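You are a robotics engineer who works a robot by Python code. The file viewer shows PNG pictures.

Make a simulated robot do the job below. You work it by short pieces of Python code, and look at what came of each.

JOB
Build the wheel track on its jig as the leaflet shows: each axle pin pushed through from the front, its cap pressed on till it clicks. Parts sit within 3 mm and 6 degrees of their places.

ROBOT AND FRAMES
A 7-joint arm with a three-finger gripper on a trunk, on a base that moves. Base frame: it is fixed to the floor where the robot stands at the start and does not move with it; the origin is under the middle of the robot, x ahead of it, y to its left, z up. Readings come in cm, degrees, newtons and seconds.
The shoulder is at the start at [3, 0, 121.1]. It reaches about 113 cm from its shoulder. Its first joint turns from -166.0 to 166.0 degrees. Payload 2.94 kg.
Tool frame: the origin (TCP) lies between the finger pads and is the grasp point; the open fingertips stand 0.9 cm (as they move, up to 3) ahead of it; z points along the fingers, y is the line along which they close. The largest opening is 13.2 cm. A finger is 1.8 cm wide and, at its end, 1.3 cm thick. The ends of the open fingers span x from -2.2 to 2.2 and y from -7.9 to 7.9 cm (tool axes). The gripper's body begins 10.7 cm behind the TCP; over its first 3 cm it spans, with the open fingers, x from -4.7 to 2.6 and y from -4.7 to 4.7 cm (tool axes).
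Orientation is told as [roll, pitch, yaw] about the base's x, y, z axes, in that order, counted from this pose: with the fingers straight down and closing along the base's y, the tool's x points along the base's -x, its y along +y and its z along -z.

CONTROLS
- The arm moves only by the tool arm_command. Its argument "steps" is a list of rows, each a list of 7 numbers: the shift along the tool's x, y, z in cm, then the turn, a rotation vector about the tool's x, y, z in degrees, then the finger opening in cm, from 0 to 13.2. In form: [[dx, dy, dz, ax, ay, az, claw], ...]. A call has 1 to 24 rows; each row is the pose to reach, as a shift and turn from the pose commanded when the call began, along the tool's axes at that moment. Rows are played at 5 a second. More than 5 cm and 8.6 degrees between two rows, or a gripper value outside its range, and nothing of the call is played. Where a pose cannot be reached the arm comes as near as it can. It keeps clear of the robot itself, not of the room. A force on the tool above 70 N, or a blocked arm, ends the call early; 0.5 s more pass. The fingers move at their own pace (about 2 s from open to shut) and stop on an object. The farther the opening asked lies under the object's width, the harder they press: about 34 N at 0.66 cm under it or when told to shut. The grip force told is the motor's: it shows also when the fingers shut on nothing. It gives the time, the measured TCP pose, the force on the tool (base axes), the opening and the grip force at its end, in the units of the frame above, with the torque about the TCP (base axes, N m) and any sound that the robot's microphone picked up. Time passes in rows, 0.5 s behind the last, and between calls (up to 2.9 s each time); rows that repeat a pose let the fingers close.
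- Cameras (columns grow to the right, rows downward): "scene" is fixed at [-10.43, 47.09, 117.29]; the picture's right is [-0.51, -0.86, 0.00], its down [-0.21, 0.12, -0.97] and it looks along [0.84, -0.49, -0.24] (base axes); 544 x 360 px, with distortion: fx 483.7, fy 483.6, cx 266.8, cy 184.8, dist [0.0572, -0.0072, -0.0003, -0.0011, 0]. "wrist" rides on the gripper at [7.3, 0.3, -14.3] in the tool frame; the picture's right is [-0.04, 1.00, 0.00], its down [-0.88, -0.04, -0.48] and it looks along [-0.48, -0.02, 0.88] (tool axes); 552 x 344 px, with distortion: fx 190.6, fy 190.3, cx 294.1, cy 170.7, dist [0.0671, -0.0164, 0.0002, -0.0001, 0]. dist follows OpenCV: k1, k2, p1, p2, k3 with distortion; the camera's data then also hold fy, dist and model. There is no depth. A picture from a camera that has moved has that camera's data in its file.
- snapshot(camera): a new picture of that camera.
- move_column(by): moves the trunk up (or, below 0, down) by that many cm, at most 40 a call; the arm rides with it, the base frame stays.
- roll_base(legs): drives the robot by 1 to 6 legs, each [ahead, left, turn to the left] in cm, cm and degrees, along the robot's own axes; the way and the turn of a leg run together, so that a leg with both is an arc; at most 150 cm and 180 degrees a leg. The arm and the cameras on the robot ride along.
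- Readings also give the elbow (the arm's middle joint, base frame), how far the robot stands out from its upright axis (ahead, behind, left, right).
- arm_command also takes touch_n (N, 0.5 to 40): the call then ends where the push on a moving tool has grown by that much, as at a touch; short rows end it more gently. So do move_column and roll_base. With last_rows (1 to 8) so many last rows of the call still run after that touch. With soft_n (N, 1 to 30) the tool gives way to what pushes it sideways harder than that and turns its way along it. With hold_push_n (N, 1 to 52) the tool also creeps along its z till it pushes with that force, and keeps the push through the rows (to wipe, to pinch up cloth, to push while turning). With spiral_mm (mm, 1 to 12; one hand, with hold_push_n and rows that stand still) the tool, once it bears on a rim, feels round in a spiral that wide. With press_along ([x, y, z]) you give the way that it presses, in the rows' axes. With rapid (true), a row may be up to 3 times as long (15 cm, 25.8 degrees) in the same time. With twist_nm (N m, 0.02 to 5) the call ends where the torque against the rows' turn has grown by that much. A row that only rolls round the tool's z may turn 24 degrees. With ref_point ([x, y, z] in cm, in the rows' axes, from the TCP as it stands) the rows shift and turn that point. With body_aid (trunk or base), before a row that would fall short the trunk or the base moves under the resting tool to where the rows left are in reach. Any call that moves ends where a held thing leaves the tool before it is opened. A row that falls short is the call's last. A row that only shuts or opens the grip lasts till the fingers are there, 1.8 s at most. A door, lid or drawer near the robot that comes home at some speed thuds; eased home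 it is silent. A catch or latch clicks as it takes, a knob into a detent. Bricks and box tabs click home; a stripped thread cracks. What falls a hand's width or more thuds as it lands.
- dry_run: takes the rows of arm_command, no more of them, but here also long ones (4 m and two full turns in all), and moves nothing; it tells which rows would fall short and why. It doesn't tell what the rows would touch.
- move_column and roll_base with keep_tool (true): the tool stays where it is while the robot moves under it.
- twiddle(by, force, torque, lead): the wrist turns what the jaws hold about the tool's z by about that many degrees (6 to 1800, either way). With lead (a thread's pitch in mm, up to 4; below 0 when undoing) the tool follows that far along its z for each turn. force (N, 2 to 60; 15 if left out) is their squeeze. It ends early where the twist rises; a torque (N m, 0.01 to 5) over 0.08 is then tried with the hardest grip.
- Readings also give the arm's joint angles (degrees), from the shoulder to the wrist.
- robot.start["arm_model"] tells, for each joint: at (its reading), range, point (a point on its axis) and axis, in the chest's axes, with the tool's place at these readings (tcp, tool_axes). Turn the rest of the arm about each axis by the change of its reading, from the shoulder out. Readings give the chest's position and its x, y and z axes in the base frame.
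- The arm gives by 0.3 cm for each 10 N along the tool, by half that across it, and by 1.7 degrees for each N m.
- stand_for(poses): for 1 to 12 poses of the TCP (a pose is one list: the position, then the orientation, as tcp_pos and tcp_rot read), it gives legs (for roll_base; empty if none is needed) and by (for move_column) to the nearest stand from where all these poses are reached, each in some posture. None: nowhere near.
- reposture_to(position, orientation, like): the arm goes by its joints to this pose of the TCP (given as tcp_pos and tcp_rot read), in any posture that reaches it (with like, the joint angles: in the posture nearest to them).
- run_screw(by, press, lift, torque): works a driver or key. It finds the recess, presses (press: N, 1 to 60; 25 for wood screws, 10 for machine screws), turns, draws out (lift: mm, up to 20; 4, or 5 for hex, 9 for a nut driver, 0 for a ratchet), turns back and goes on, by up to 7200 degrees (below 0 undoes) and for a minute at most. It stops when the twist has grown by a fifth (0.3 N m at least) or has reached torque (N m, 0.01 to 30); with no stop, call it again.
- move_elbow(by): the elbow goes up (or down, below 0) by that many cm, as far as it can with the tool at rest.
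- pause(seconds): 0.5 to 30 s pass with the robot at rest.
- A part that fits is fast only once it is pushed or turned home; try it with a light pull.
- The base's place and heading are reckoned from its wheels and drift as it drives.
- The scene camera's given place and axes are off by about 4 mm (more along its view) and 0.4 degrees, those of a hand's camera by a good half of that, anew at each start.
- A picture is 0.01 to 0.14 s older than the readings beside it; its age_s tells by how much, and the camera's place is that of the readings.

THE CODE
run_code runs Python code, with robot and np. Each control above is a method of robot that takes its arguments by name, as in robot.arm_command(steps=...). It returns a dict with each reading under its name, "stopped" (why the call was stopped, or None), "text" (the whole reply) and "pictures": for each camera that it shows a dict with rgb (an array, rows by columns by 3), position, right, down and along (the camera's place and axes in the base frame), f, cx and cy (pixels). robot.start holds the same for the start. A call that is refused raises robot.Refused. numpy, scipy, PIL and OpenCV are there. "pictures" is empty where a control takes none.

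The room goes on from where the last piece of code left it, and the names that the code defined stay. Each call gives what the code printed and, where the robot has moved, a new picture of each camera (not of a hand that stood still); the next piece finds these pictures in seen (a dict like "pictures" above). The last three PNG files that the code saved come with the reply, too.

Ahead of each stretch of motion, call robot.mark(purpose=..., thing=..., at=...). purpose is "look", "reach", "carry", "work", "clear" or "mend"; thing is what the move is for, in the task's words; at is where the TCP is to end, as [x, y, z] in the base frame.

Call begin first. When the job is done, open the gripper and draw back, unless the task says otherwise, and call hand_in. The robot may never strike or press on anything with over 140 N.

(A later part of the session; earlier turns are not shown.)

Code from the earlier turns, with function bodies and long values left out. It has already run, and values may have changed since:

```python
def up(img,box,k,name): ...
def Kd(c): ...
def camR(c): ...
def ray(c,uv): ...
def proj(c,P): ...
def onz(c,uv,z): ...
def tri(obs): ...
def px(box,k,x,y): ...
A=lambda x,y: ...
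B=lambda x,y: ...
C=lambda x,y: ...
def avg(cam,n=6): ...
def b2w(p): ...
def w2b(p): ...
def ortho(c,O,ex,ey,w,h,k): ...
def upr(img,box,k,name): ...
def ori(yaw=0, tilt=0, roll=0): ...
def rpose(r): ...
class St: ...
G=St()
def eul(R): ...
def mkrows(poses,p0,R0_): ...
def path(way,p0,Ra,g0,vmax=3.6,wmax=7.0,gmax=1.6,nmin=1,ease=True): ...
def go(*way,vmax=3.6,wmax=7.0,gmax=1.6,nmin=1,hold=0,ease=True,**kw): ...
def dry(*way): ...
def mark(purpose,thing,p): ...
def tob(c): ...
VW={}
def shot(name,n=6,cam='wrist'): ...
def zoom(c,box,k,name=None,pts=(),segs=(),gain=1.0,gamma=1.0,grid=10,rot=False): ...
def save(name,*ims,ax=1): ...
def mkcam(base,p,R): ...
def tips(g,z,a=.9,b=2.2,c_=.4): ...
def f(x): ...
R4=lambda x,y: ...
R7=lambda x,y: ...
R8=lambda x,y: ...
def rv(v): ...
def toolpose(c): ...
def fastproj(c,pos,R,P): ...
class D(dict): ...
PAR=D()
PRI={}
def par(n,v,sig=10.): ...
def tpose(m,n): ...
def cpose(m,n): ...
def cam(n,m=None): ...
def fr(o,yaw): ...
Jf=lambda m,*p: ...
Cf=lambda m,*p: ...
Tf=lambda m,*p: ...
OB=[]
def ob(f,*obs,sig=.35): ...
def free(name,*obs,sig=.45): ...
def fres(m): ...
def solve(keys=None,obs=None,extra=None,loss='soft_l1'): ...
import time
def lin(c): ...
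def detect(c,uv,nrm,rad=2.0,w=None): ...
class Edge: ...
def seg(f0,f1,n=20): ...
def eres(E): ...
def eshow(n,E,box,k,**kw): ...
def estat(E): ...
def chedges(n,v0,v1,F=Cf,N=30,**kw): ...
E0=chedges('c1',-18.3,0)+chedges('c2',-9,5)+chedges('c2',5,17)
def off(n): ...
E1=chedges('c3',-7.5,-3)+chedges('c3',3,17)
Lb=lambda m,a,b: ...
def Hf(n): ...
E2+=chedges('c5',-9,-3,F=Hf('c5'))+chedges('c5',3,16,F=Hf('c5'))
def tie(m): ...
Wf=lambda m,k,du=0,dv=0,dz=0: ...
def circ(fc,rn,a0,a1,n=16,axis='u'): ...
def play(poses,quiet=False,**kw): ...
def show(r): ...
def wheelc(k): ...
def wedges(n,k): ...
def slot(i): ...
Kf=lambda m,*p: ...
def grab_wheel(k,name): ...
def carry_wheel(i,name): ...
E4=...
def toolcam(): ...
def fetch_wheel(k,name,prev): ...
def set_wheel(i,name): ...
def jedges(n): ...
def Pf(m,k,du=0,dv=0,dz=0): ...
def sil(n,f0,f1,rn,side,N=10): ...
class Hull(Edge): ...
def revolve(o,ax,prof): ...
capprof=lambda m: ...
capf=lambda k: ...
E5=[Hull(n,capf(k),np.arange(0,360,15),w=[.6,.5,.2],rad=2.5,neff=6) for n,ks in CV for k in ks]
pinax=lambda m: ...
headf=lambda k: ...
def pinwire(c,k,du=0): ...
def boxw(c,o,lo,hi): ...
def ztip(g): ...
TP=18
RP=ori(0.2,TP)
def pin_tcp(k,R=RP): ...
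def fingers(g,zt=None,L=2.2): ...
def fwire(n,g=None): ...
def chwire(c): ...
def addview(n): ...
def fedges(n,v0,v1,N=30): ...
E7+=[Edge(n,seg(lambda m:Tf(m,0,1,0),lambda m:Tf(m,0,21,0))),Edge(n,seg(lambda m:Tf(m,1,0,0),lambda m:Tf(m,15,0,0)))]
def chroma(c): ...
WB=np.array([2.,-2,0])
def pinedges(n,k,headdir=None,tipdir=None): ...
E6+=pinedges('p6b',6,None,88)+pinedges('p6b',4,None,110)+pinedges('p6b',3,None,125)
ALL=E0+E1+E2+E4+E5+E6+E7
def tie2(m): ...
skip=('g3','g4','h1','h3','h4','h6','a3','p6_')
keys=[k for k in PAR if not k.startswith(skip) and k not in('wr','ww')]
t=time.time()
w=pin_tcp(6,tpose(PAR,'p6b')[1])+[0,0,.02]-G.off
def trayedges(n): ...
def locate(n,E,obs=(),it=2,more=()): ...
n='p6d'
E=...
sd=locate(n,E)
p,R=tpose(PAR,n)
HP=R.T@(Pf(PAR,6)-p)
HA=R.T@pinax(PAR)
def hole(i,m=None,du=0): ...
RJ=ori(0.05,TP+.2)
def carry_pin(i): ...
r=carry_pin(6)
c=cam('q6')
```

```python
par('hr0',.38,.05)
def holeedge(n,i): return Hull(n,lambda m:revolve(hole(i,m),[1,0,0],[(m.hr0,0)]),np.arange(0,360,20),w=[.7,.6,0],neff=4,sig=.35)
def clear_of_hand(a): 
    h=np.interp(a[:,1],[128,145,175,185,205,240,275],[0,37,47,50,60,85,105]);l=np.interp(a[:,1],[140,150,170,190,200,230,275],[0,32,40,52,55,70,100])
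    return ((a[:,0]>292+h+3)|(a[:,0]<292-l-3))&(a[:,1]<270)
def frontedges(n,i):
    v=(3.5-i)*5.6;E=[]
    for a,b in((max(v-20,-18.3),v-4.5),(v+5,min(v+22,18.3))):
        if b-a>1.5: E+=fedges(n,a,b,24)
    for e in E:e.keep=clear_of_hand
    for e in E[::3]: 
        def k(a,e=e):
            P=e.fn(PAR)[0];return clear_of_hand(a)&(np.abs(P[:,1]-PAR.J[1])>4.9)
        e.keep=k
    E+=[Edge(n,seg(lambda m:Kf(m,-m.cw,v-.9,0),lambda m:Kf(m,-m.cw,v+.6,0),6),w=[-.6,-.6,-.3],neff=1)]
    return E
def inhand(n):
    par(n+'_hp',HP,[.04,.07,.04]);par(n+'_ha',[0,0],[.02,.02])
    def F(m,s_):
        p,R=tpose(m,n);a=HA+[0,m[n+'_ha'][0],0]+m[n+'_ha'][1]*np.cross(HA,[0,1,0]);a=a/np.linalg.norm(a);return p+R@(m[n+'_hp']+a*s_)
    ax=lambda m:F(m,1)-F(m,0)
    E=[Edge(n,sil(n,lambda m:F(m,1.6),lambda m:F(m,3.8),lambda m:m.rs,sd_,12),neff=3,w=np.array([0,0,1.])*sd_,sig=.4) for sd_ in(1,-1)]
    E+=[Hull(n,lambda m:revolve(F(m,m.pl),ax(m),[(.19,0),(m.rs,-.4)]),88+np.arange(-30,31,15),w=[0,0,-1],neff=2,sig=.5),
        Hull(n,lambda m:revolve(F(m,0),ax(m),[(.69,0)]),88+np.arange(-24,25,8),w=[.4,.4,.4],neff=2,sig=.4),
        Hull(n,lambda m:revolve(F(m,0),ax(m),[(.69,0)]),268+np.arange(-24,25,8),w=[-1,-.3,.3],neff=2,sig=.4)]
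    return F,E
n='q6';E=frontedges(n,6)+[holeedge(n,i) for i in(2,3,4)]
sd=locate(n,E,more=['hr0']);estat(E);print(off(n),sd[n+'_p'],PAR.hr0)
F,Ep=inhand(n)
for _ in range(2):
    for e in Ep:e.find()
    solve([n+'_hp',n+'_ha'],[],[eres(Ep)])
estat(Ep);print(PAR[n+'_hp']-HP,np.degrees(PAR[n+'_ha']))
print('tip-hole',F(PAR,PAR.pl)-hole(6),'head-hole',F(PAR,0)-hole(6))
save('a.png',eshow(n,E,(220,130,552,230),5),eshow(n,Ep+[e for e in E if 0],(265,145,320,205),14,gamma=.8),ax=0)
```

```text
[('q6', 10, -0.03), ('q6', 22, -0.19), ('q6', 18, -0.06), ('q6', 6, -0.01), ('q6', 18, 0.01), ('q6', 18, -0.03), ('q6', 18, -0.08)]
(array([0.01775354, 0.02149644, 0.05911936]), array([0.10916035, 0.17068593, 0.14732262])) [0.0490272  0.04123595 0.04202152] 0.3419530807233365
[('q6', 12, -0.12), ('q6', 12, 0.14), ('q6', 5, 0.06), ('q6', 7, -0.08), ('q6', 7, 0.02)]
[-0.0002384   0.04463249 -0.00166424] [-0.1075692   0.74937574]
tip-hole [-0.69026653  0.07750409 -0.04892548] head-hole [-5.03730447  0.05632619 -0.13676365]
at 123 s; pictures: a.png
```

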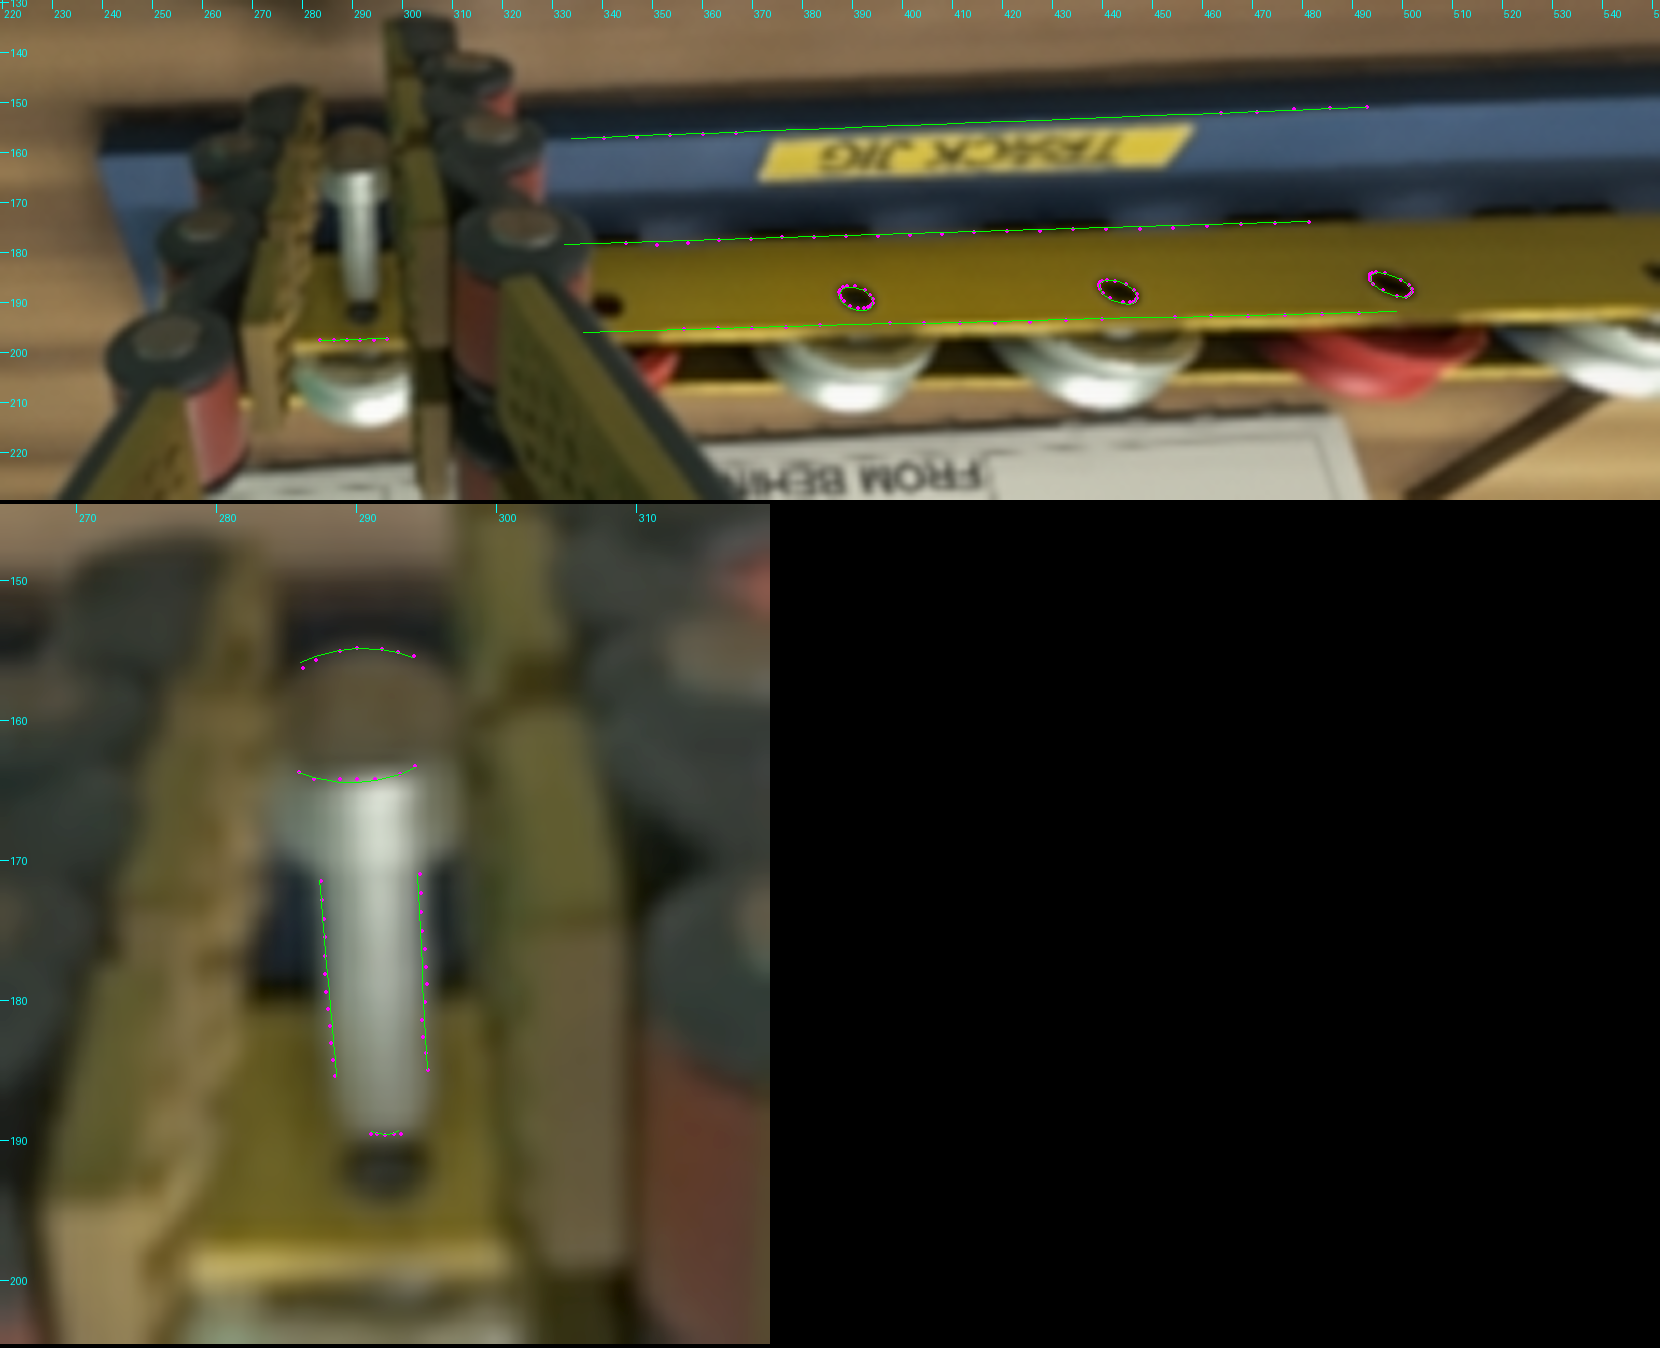

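```python
def nearhole(n,i): return Hull(n,lambda m:revolve(hole(i,m),[1,0,0],[(m.hr0,0)]),np.arange(-10,191,20),w=[.7,.6,0],neff=4,sig=.3)
E.append(nearhole(n,6));locate(n,E);estat(E)
tip,hd=F(PAR,PAR.pl)-hole(6),F(PAR,0)-hole(6);print(tip,hd)
G.off=off(n)[0];p0=G.p-np.r_[0,(.65*tip+.35*hd)[1:]]
p,R=tpose(PAR,n);corner=p+R@np.array([-2.2,0,ztip(1.4)]);room=hole(6)[0]-corner[0];print('room',room)
mark('work','axle pin',p0+[room-.15,0,0])
r=go((p0+[.35,0,0],None,None),(p0+[room-.15,0,0],None,None),vmax=.3,touch_n=5)
shot('q6b');addview('q6b');print('travel',G.p-p0)
save('a.png',zoom(VW['q6b'],(260,140,330,215),12,gamma=.8))
```

```text
[('q6', 10, 0.01), ('q6', 22, -0.22), ('q6', 18, -0.13), ('q6', 6, -0.14), ('q6', 18, -0.0), ('q6', 18, -0.01), ('q6', 18, -0.08), ('q6', 11, -0.1)]
[-0.72366885  0.03852433 -0.00875351] [-5.07069706  0.01661203 -0.09689268]
room 3.2387022567551327
t 125.2 p [ 71.09 -64.19  86.09] cmd [ 71.15 -64.25  86.01] e [  0.1 -18.    0.1] F [-0.8 -1.4  0. ] T [-0.01  0.02 -0.04] open 1.42 gf 28.9 stop 
travel [3.08870226 0.         0.        ]
at 125 s; pictures: scene, wrist, a.png
```

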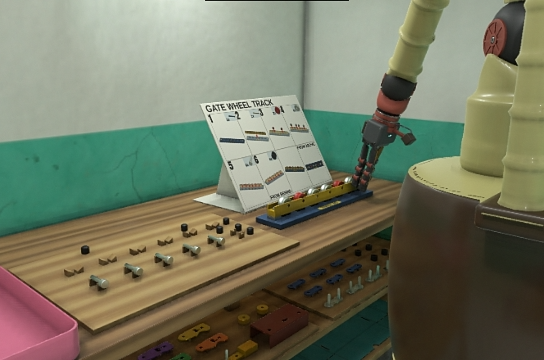

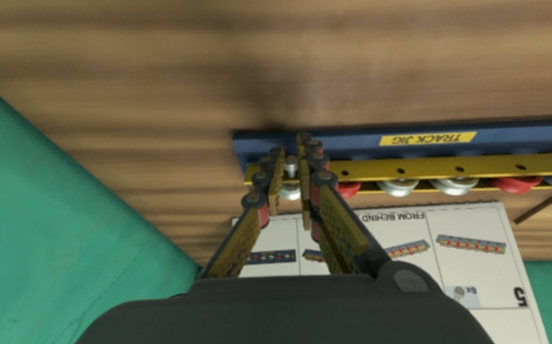

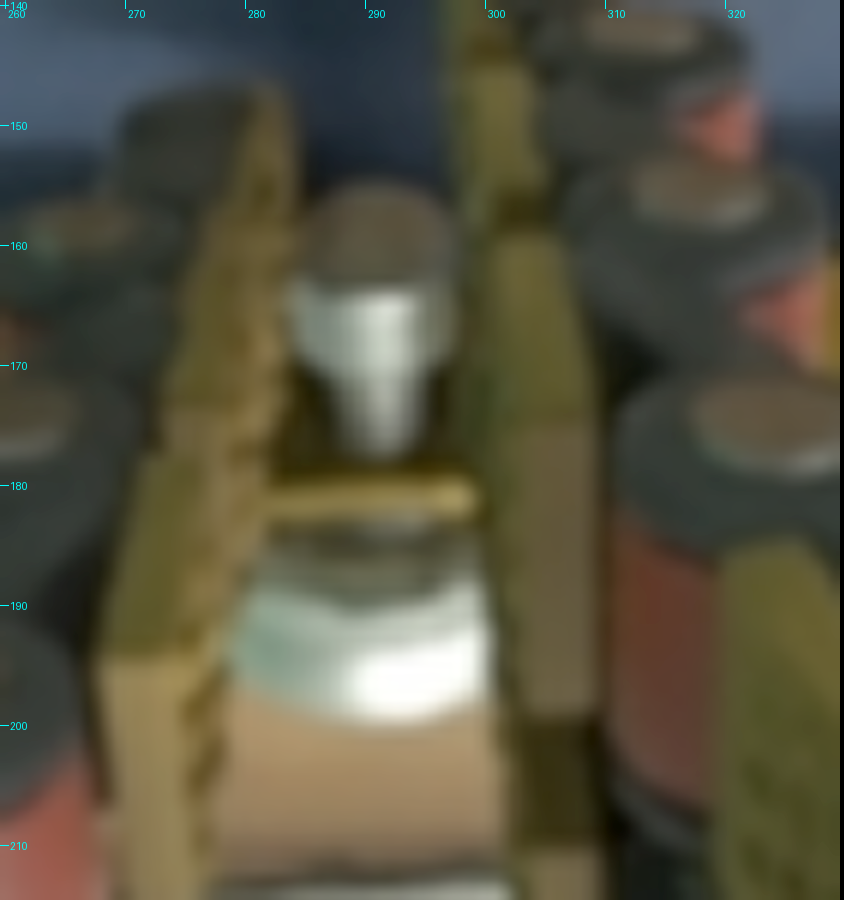

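```python
def push_home(i,tn=14):
    p=G.p.copy();mark('work','axle pin',p+G.off+[-.7,-1.6,-.2])
    go((None,None,2.1),gmax=5,quiet=True)
    go((p+[-2.1,-.05,-.1],None,None),(p+[-2.35,-.8,-.2],None,None),(p+[-2.15,-1.6,-.2],None,None),vmax=1.2,quiet=True,ease=False)
    r=go((p+[-.1,-1.6,-.2],None,None),vmax=.3,touch_n=tn,ease=False);print('pushed to',(G.p-p).round(2))
    return r
r=push_home(6)
print(r['text'])
shot('q6c');addview('q6c');shot('s6',cam='scene')
save('a.png',zoom(VW['q6c'],(260,140,350,215),12,gamma=.8),zoom(VW['s6'],(335,160,390,200),12))
```

```text
t 129.5 p [ 70.56 -65.76  85.96] cmd [ 70.57 -65.85  85.81] e [  0.1 -17.6   0.3] F [-3.8 -0.2 -1.4] T [0.01 0.09 0.07] open 2.05 gf 0.1 stop stopped in row 7: the force on the tool changed by as much a
pushed to [-0.58 -1.6  -0.2 ]
clock: 129.5
tcp_pos: [86.7, -42.26, 85.96]
tcp_rot: [0.1, -17.6, 17.3]
ft_force: [-3.6, -1.3, -1.4]
wrist_torque: [-0.02, 0.09, 0.07]
opening: 2.05
gripper_force: 0.1
joint angles: [43.9, 3.4, 79.5, 58.1, 26.4, 28.7, -66.5]
elbow: [52.28, -31.51, 141.28]
joints allow a turn about the tool's z of: [270.0, -110.0]
trunk travel left (down, up): [-26.6, 27.4]
robot x, y, heading: [28.36, -21.31, 17.3]
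stands out: [52.7, 30.2, 27.1, 43.5]
chest position: [28.7, -21.55, 120.23]
chest axes: [[0.9566, 0.2914, -0.0028], [-0.2914, 0.9566, 0.0018], [0.0032, -0.0009, 1.0]]
stopped in row 7: the force on the tool changed by as much as was asked; the commanded pose now lies on the row's line, as far along as the tool got
at 130 s; pictures: scene, wrist, a.png
```

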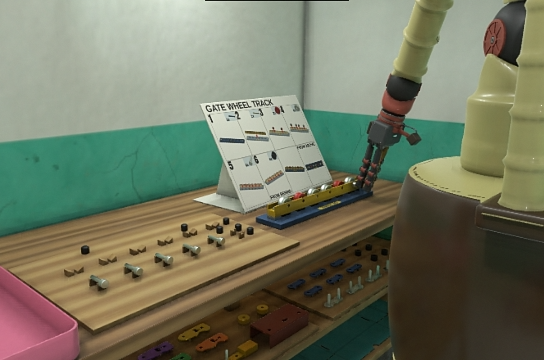

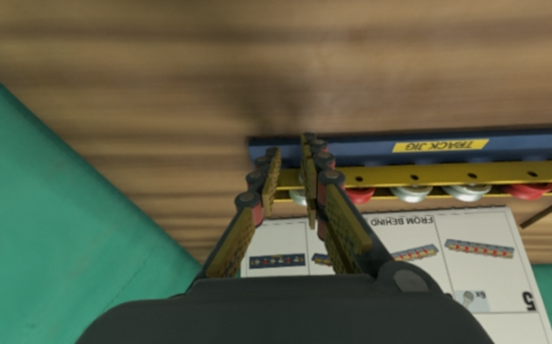

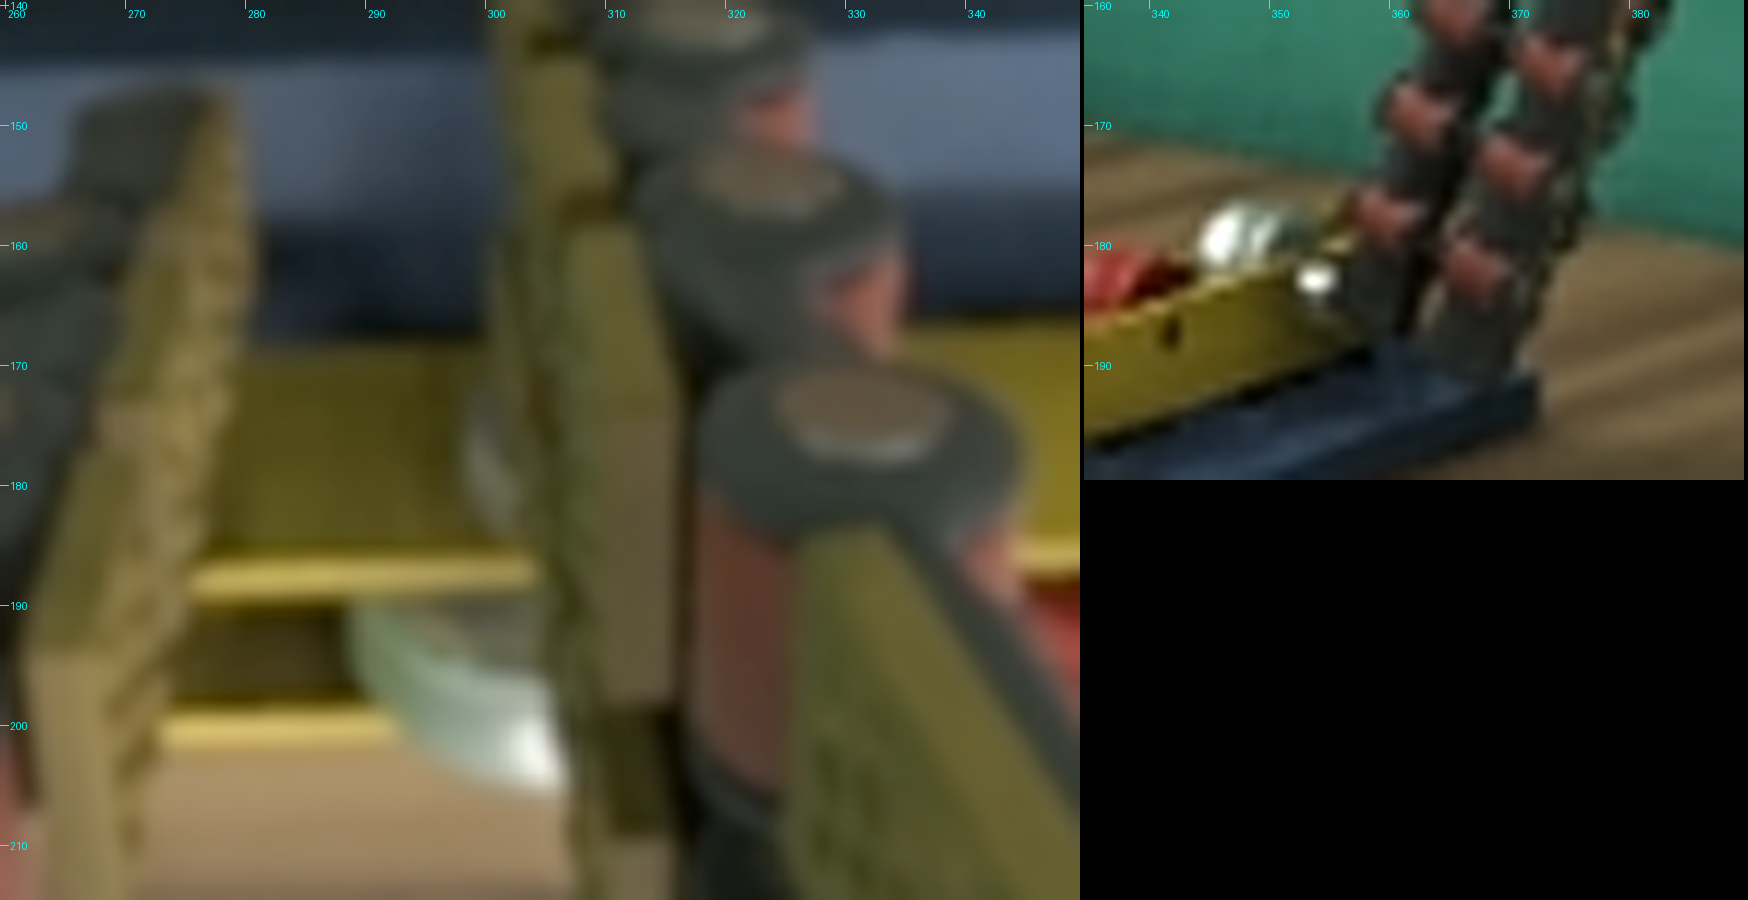

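```python
left=[1,2,3,4,5];capsleft=[1,2,3,4,5,6]
def vis(n,P,mx=8):
    a=proj(cam(n),P);return bool(np.all(clear_of_hand(a)&(a[:,0]>mx)&(a[:,0]<552-mx)&(a[:,1]>mx)))
def trayfeat(n,k=None):
    E=trayedges(n);c=cam(n)
    for j in capsleft:
        if vis(n,capf(j)(PAR)[::9]): E.append(Hull(n,capf(j),np.arange(0,360,15),w=[.6,.5,.2],rad=2.5,neff=6))
    for j in left:
        P=[Pf(PAR,j),Pf(PAR,j,PAR.pl)]
        if j==k or vis(n,P,14):
            a,b=proj(c,P);E+=pinedges(n,j,None,np.degrees(np.arctan2(*(b-a)[::-1])))
    e=Edge(n,seg(lambda m:Tf(m,1,0,0),lambda m:Tf(m,15,0,0)),keep=clear_of_hand);E.append(e)
    if VW[n]['tp'][0][1]>0: E.append(Edge(n,seg(lambda m:Tf(m,1,m.tl,0),lambda m:Tf(m,15,m.tl,0)),keep=clear_of_hand,sig=.6))
    return E
def fetch_pin(k):
    global HP,HA
    p=G.p.copy();w=pin_tcp(k)-np.array([.13,.08,.19]);mark('reach','axle pin',pin_tcp(k));d=w-p
    r=go((p+[-1.2,.3,.6],None,None),([69.3,p[1]+d[1]*.2,87.6],None,2.5),([70.2,p[1]+d[1]*.92,87],RP,None),(w+[0,0,1.5],None,None),quiet=True)
    n='p%d'%k;shot(n,4);addview(n);E=trayfeat(n,k);sd=locate(n,E,it=3);estat(E);print('off',np.round(off(n),2).tolist(),sd[n+'_p'].round(2),r['joint angles'])
    im=eshow(n,E,(0,20,552,250),3)
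    G.off=off(n)[0];assert np.abs(G.off-[.13,.08,.19]).max()<.35
    R=tpose(PAR,n)[1];w=pin_tcp(k,R)+[0,-.03,0]-G.off
    r=go((w,None,2.2),vmax=.6,touch_n=4,quiet=True);assert not r['stopped']
    r=go((None,None,.5),gmax=5,hold=1);left.remove(k)
    n+='d';shot(n,4);addview(n);E=trayfeat(n)
    PRI[n+'_p']=(G.p+G.off-VW[n]['tp'][0],np.array(.05));locate(n,E,it=3)
    p,R=tpose(PAR,n);HP=R.T@(Pf(PAR,k)-p);HA=R.T@pinax(PAR);HP[1]=-.06;print('head in hand',HP.round(2),HA.round(3))
    save('a.png',im,zoom(VW[n],(260,140,330,200),8,segs=pinwire(cam(n),k),gamma=.8),ax=0)
    return r
openholes=[1,2,3,4,5]
def aim_pin(i):
    r=carry_pin(i);n='q%d'%i;shot(n,4);addview(n)
    E=frontedges(n,i)+[holeedge(n,j) for j in openholes if j!=i and vis(n,[hole(j)+[0,.5,0],hole(j)-[0,.5,0]])]+[nearhole(n,i)]
    sd=locate(n,E,it=3);estat(E)
    F,Ep=inhand(n)
    for _ in range(2):
        for e in Ep:e.find()
        solve([n+'_hp',n+'_ha'],[],[eres(Ep)])
    estat(Ep);tip,hd=F(PAR,PAR.pl)-hole(i),F(PAR,0)-hole(i)
    print('off',np.round(off(n),2).tolist(),sd[n+'_p'].round(2),'ang',np.degrees(PAR[n+'_ha']).round(1),'tip',tip.round(2),'head',hd.round(2),r['joint angles'])
    save('b.png',eshow(n,E,(20,130,552,230),3),eshow(n,Ep+E[-1:],(265,145,320,205),10,gamma=.8),ax=0)
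    G.off=off(n)[0];G.p0=G.p-np.r_[0,(.65*tip+.35*hd)[1:]]
    p,R=tpose(PAR,n);G.room=hole(i)[0]-(p+R@np.array([-2.2,0,ztip(1.4)]))[0]
    return np.abs(tip[1:]).max()<.35 and np.abs(tip-hd)[1:].max()<.25
def insert_pin(i):
    p0=G.p0;mark('work','axle pin',p0+G.off+[G.room-.15,0,0])
    r=go((p0+[.3,0,0],None,None),(p0+[G.room-.15,0,0],None,None),vmax=.35,touch_n=5);print('travel',(G.p-p0).round(2),'of',round(G.room-.15,2))
    return (G.p-p0)[0]>G.room-.6
r=fetch_pin(5);assert 1.3<r['opening']<1.5
print(aim_pin(5))
```

```text
[('p5', 20, 0.02), ('p5', 24, -0.11), ('p5', 24, -0.1), ('p5', 24, -0.13), ('p5', 24, -0.18), ('p5', 10, 0.7), ('p5', 10, 0.12), ('p5', 8, -0.78), ('p5', 5, 0.01), ('p5', 10, -0.19), ('p5', 10, -0.06), ('p5', 8, -0.51), ('p5', 5, 0.45), ('p5', 10, 0.24), ('p5', 10, -0.26), ('p5', 8, -0.56), ('p5', 0, None), ('p5', 10, -0.41), ('p5', 10, 0.29), ('p5', 8, -0.38), ('p5', 5, -0.23), ('p5', 19, 0.27)]
off [[0.18, 0.09, 0.22], [-0.08, 0.27, -0.25]] [0.01 0.01 0.01] [-22.4, 26.0, 24.2, 119.2, 47.0, -9.3, -25.3]
Traceback (most recent call last):
  File "code38", line 50, in <module>
    r=fetch_pin(5);assert 1.3<r['opening']<1.5
  File "code38", line 24, in fetch_pin
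    r=go((w,None,2.2),vmax=.6,touch_n=4,quiet=True);assert not r['stopped']
                                                           ^^^^^^^^^^^^^^^^
AssertionError
at 136 s; pictures: scene, wrist
```

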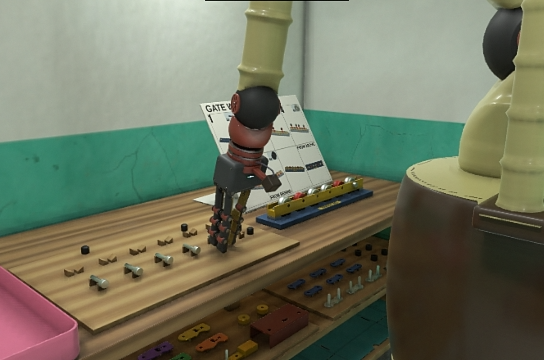

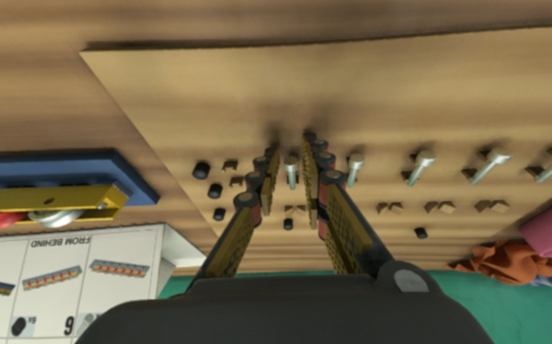

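```python
show(G.r);print(G.r['text'])
w=pin_tcp(5,tpose(PAR,'p5')[1])+[0,-.03,0]-G.off;print(w,G.p)
n='p5c';shot(n,4);addview(n);E=trayfeat(n,5);locate(n,E,it=3);p,R=tpose(PAR,n);print(p,eul(R),off(n))
print('near corner',p+R@np.array([2.2,1.1,ztip(2.2)]),'tray',PAR.tray[2],'head in hand',R.T@(Pf(PAR,5)-p))
save('a.png',zoom(VW[n],(250,115,340,200),10,segs=pinwire(cam(n),5),gamma=.8),zoom(avg('scene'),(190,215,260,265),12))
```

```text
t 135.8 p [ 70.51 -12.84  84.5 ] cmd [ 70.48 -12.93  84.28] e [ -0.1 -17.9   0.1] F [-0.   0.5 -0.7] T [-0.02  0.02  0.02] open 2.22 gf 0.1 stop stopped in row 5: the force on the tool changed by as much a
clock: 135.8
tcp_pos: [71.18, 8.33, 84.5]
tcp_rot: [-0.1, -17.9, 17.1]
ft_force: [-0.2, 0.5, -0.7]
wrist_torque: [-0.02, 0.01, 0.02]
opening: 2.22
gripper_force: 0.1
joint angles: [-22.5, 25.7, 28.2, 116.5, 43.6, -9.9, -21.7]
elbow: [54.63, -1.38, 150.0]
joints allow a turn about the tool's z of: [310.0, -160.0]
trunk travel left (down, up): [-26.6, 27.4]
robot x, y, heading: [28.35, -21.31, 17.3]
stands out: [52.8, 30.2, 27.9, 27.1]
chest position: [28.78, -20.96, 120.27]
chest axes: [[0.9566, 0.2912, -0.0042], [-0.2912, 0.9566, -0.0024], [0.0033, 0.0035, 1.0]]
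stopped in row 5: the force on the tool changed by as much as was asked; the commanded pose now lies on the row's line, as far along as the tool got
[ 70.470963   -12.93150434  84.0864175 ] [ 70.47524315 -12.92825643  84.27543582]
[ 70.5178255  -12.84900868  84.39067457] [ -0.08088508 -17.68938832  -0.06975886] (array([0.04258234, 0.07924774, 0.11523875]), array([-0.07734691,  0.31052425, -0.29454445]))
near corner [ 69.33615812 -11.75180974  80.85962548] tray 80.6081517076649 head in hand [-0.48244646 -0.04625932  2.72876197]
at 136 s; pictures: a.png
```

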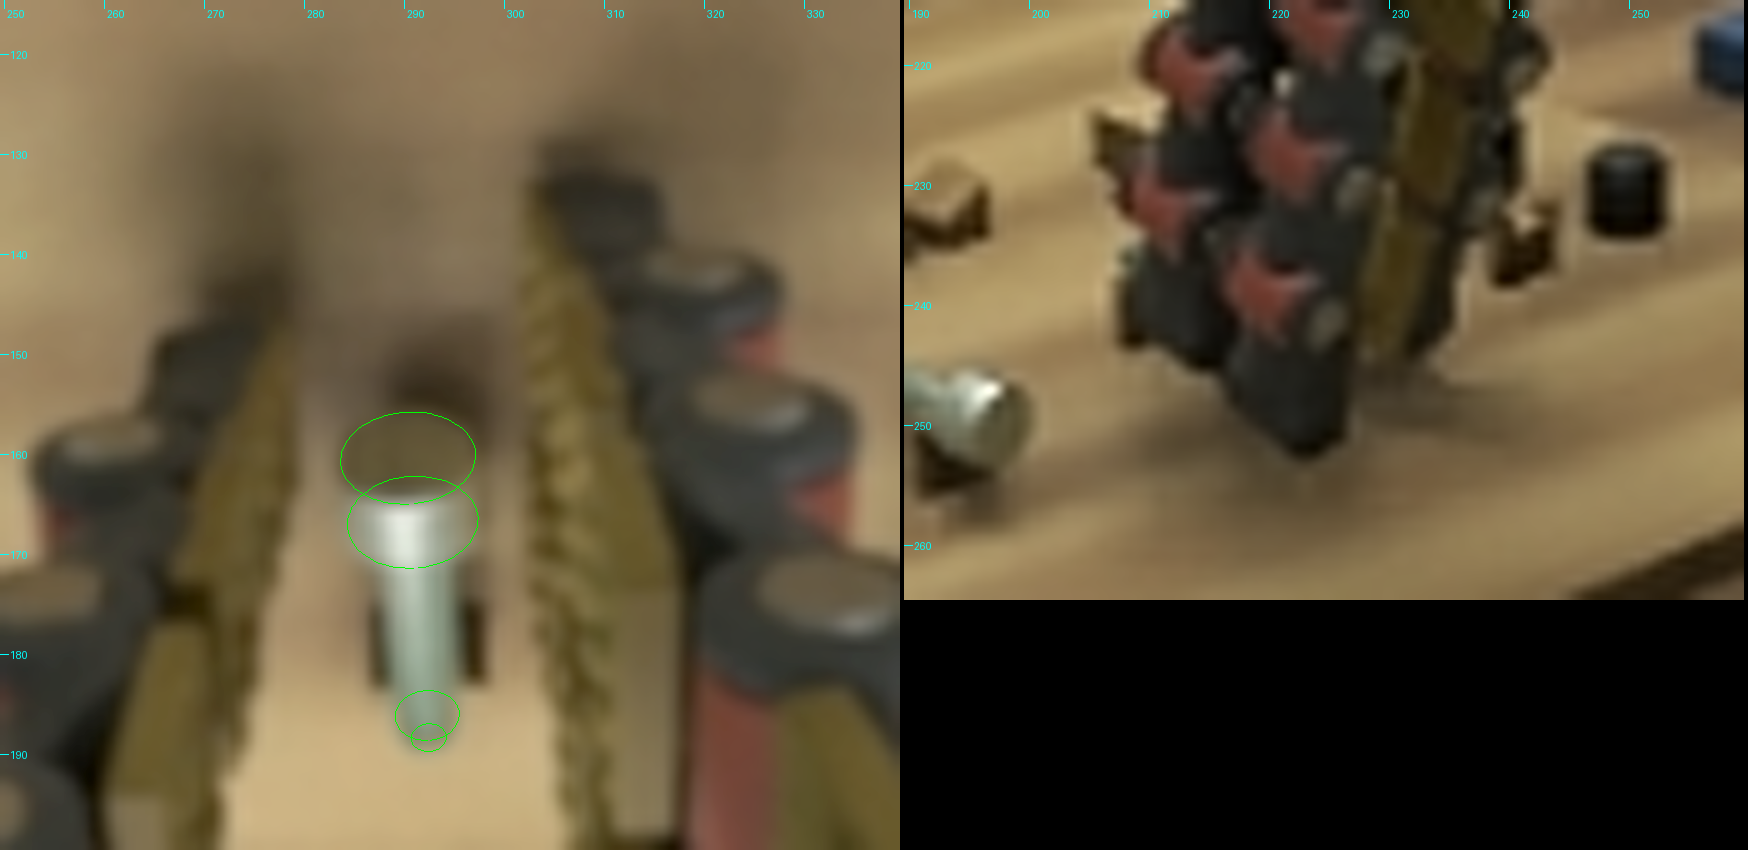

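```python
def grip_pin(k):
    global HP,HA
    r=go((None,None,.5),gmax=5,hold=1);left.remove(k)
    n='p%dd'%k;shot(n,4);addview(n);E=trayfeat(n)
    PRI[n+'_p']=(G.p+G.off-VW[n]['tp'][0],np.array(.06));locate(n,E,it=3)
    p,R=tpose(PAR,n);HP=R.T@(Pf(PAR,k)-p);HA=R.T@pinax(PAR);HP[1]=-.06;print('head in hand',HP.round(2),HA.round(3))
    save('a.png',zoom(VW[n],(260,140,330,200),8,segs=pinwire(cam(n),k),gamma=.8))
    return r
def fetch_pin(k):
    p=G.p.copy();w=pin_tcp(k)-np.array([.13,.08,.19]);mark('reach','axle pin',pin_tcp(k));d=w-p
    r=go((p+[-1.2,.3,.6],None,None),([69.3,p[1]+d[1]*.2,87.6],None,2.5),([70.2,p[1]+d[1]*.92,87],RP,None),(w+[0,0,1.5],None,None),quiet=True)
    n='p%d'%k;shot(n,4);addview(n);E=trayfeat(n,k);sd=locate(n,E,it=3);print('off',np.round(off(n),2).tolist(),sd[n+'_p'].round(2),r['joint angles'])
    G.off=off(n)[0];assert np.abs(G.off-[.13,.08,.19]).max()<.35
    R=tpose(PAR,n)[1];w=pin_tcp(k,R)+[0,-.03,.15]-G.off
    r=go((w,None,2.2),vmax=.6,touch_n=4,quiet=True)
    if r['stopped']: print('touched',G.p-w);assert G.p[2]-w[2]<.2
    return grip_pin(k)
G.off=off('p5c')[0]
r=grip_pin(5);assert 1.3<r['opening']<1.5
print(aim_pin(5))
```

```text
t 137.2 p [ 70.55 -12.81  84.48] cmd [ 70.48 -12.93  84.28] e [ -0.1 -17.8   0.1] F [-1.   2.  -0.8] T [0.06 0.   0.03] open 1.43 gf 28.9 stop 
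   | mean force: [-0.18, 1.02, -0.12]
head in hand [-0.46 -0.06  2.69] [-0.953  0.003  0.303]
t 141.6 p [ 68.01 -58.74  86.2 ] cmd [ 67.98 -58.68  85.98] e [  0.  -17.8  -0. ] F [-0.2  0.2 -0.2] T [-0.01  0.02  0.01] open 1.43 gf 28.6 stop 
[('q5', 24, -0.06), ('q5', 16, -0.09), ('q5', 14, -0.04), ('q5', 12, 0.09), ('q5', 22, -0.25), ('q5', 18, -0.11), ('q5', 6, 0.06), ('q5', 18, 0.15), ('q5', 18, -0.03), ('q5', 18, -0.03), ('q5', 11, -0.28)]
[('q5', 8, -0.12), ('q5', 12, 0.02), ('q5', 5, 0.11), ('q5', 7, -0.07), ('q5', 7, 0.02)]
off [[-0.12, -0.02, 0.13], [-0.0, 0.47, -0.07]] [0.03 0.02 0.03] ang [-0.1  0.7] tip [-0.84 -0.03 -0.02] head [-5.19 -0.03 -0.08] [39.8, 41.3, 0.7, 124.7, -86.1, -11.3, 47.6]
True
at 142 s; pictures: scene, wrist, a.png, b.png
```

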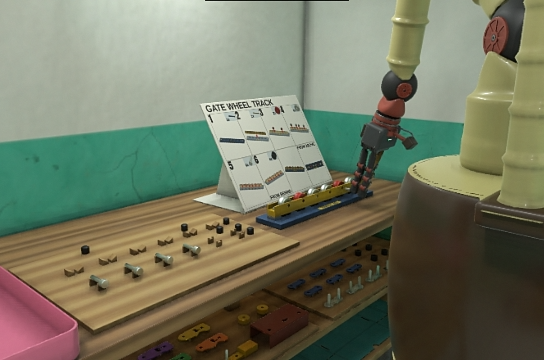

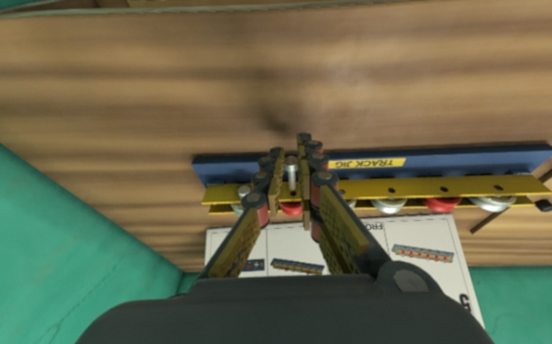

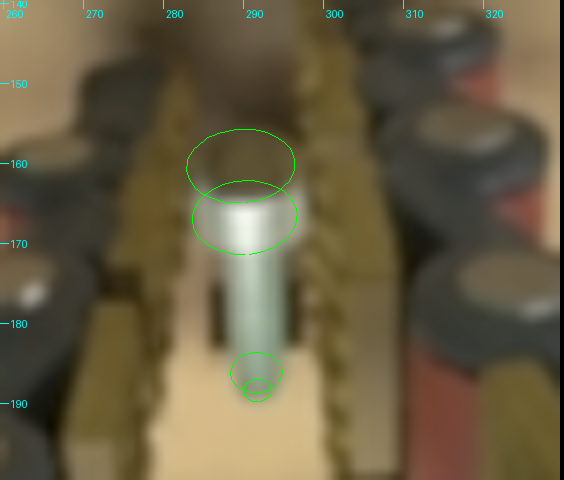

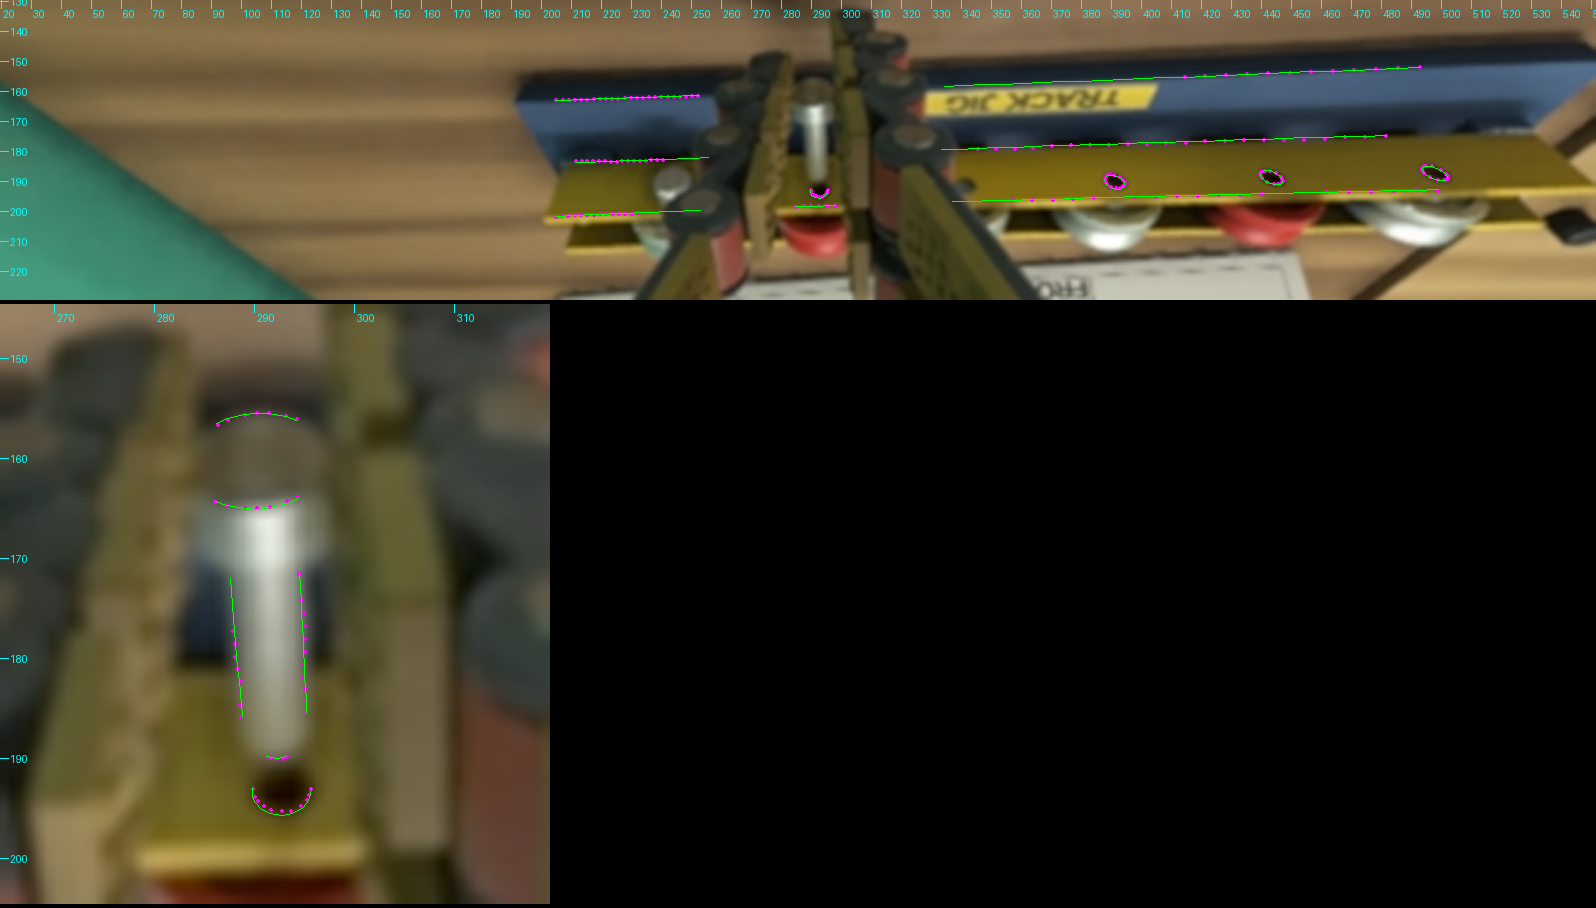

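```python
assert insert_pin(5)
r=push_home(5);openholes.remove(5)
r=fetch_pin(4);assert 1.3<r['opening']<1.5
print(aim_pin(4))
```

```text
t 144.3 p [ 71.29 -58.76  86.2 ] cmd [ 71.27 -58.65  86.02] e [  0.1 -18.1  -0.1] F [-0.8 -0.2 -1.2] T [ 0.01 -0.    0.  ] open 1.43 gf 28.6 stop 
travel [3.3 0.  0. ] of 3.3
t 148.6 p [ 70.47 -60.07  85.67] cmd [ 70.58 -60.25  85.82] e [  0.2 -17.8   0.1] F [-4.3  0.1 -1.2] T [-0.05  0.12  0.03] open 2.07 gf 0.1 stop stopped in row 7: the force on the tool changed by as much a
pushed to [-0.69 -1.6  -0.2 ]
off [[0.06, 0.02, 0.17], [0.09, 0.12, -0.27]] [0.01 0.02 0.01] [-30.0, 34.8, 12.0, 122.2, 60.3, -10.1, -31.2]
t 156.3 p [70.78 -6.45 84.36] cmd [70.56 -6.46 84.29] e [ -0.2 -17.7  -0. ] F [ 0.2 -0.9  0.1] T [0.01 0.02 0.02] open 1.43 gf 23.9 stop 
   | mean force: [0.11, -0.25, 0.12]
head in hand [-0.36 -0.06  2.65] [-0.953  0.005  0.302]
t 160.7 p [ 68.24 -53.19  86.04] cmd [ 68.09 -53.09  85.97] e [ -0.1 -17.7   0. ] F [-0.4  1.1  0.2] T [-0.03  0.01 -0.01] open 1.43 gf 24.0 stop 
[('q4', 24, -0.04), ('q4', 18, -0.09), ('q4', 19, 0.02), ('q4', 20, 0.11), ('q4', 22, -0.25), ('q4', 20, -0.16), ('q4', 6, 0.0), ('q4', 18, 0.03), ('q4', 18, -0.04), ('q4', 11, -0.1)]
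[('q4', 10, -0.09), ('q4', 12, 0.13), ('q4', 5, 0.13), ('q4', 7, -0.16), ('q4', 7, -0.07)]
off [[-0.03, 0.05, 0.11], [-0.06, 0.5, -0.04]] [0.03 0.02 0.03] ang [-0.8  0.9] tip [-0.75  0.   -0.01] head [-5.1   0.04 -0.09] [34.0, 34.4, 11.4, 123.7, -64.6, -11.0, 31.4]
True
at 161 s; pictures: scene, wrist, a.png, b.png
```

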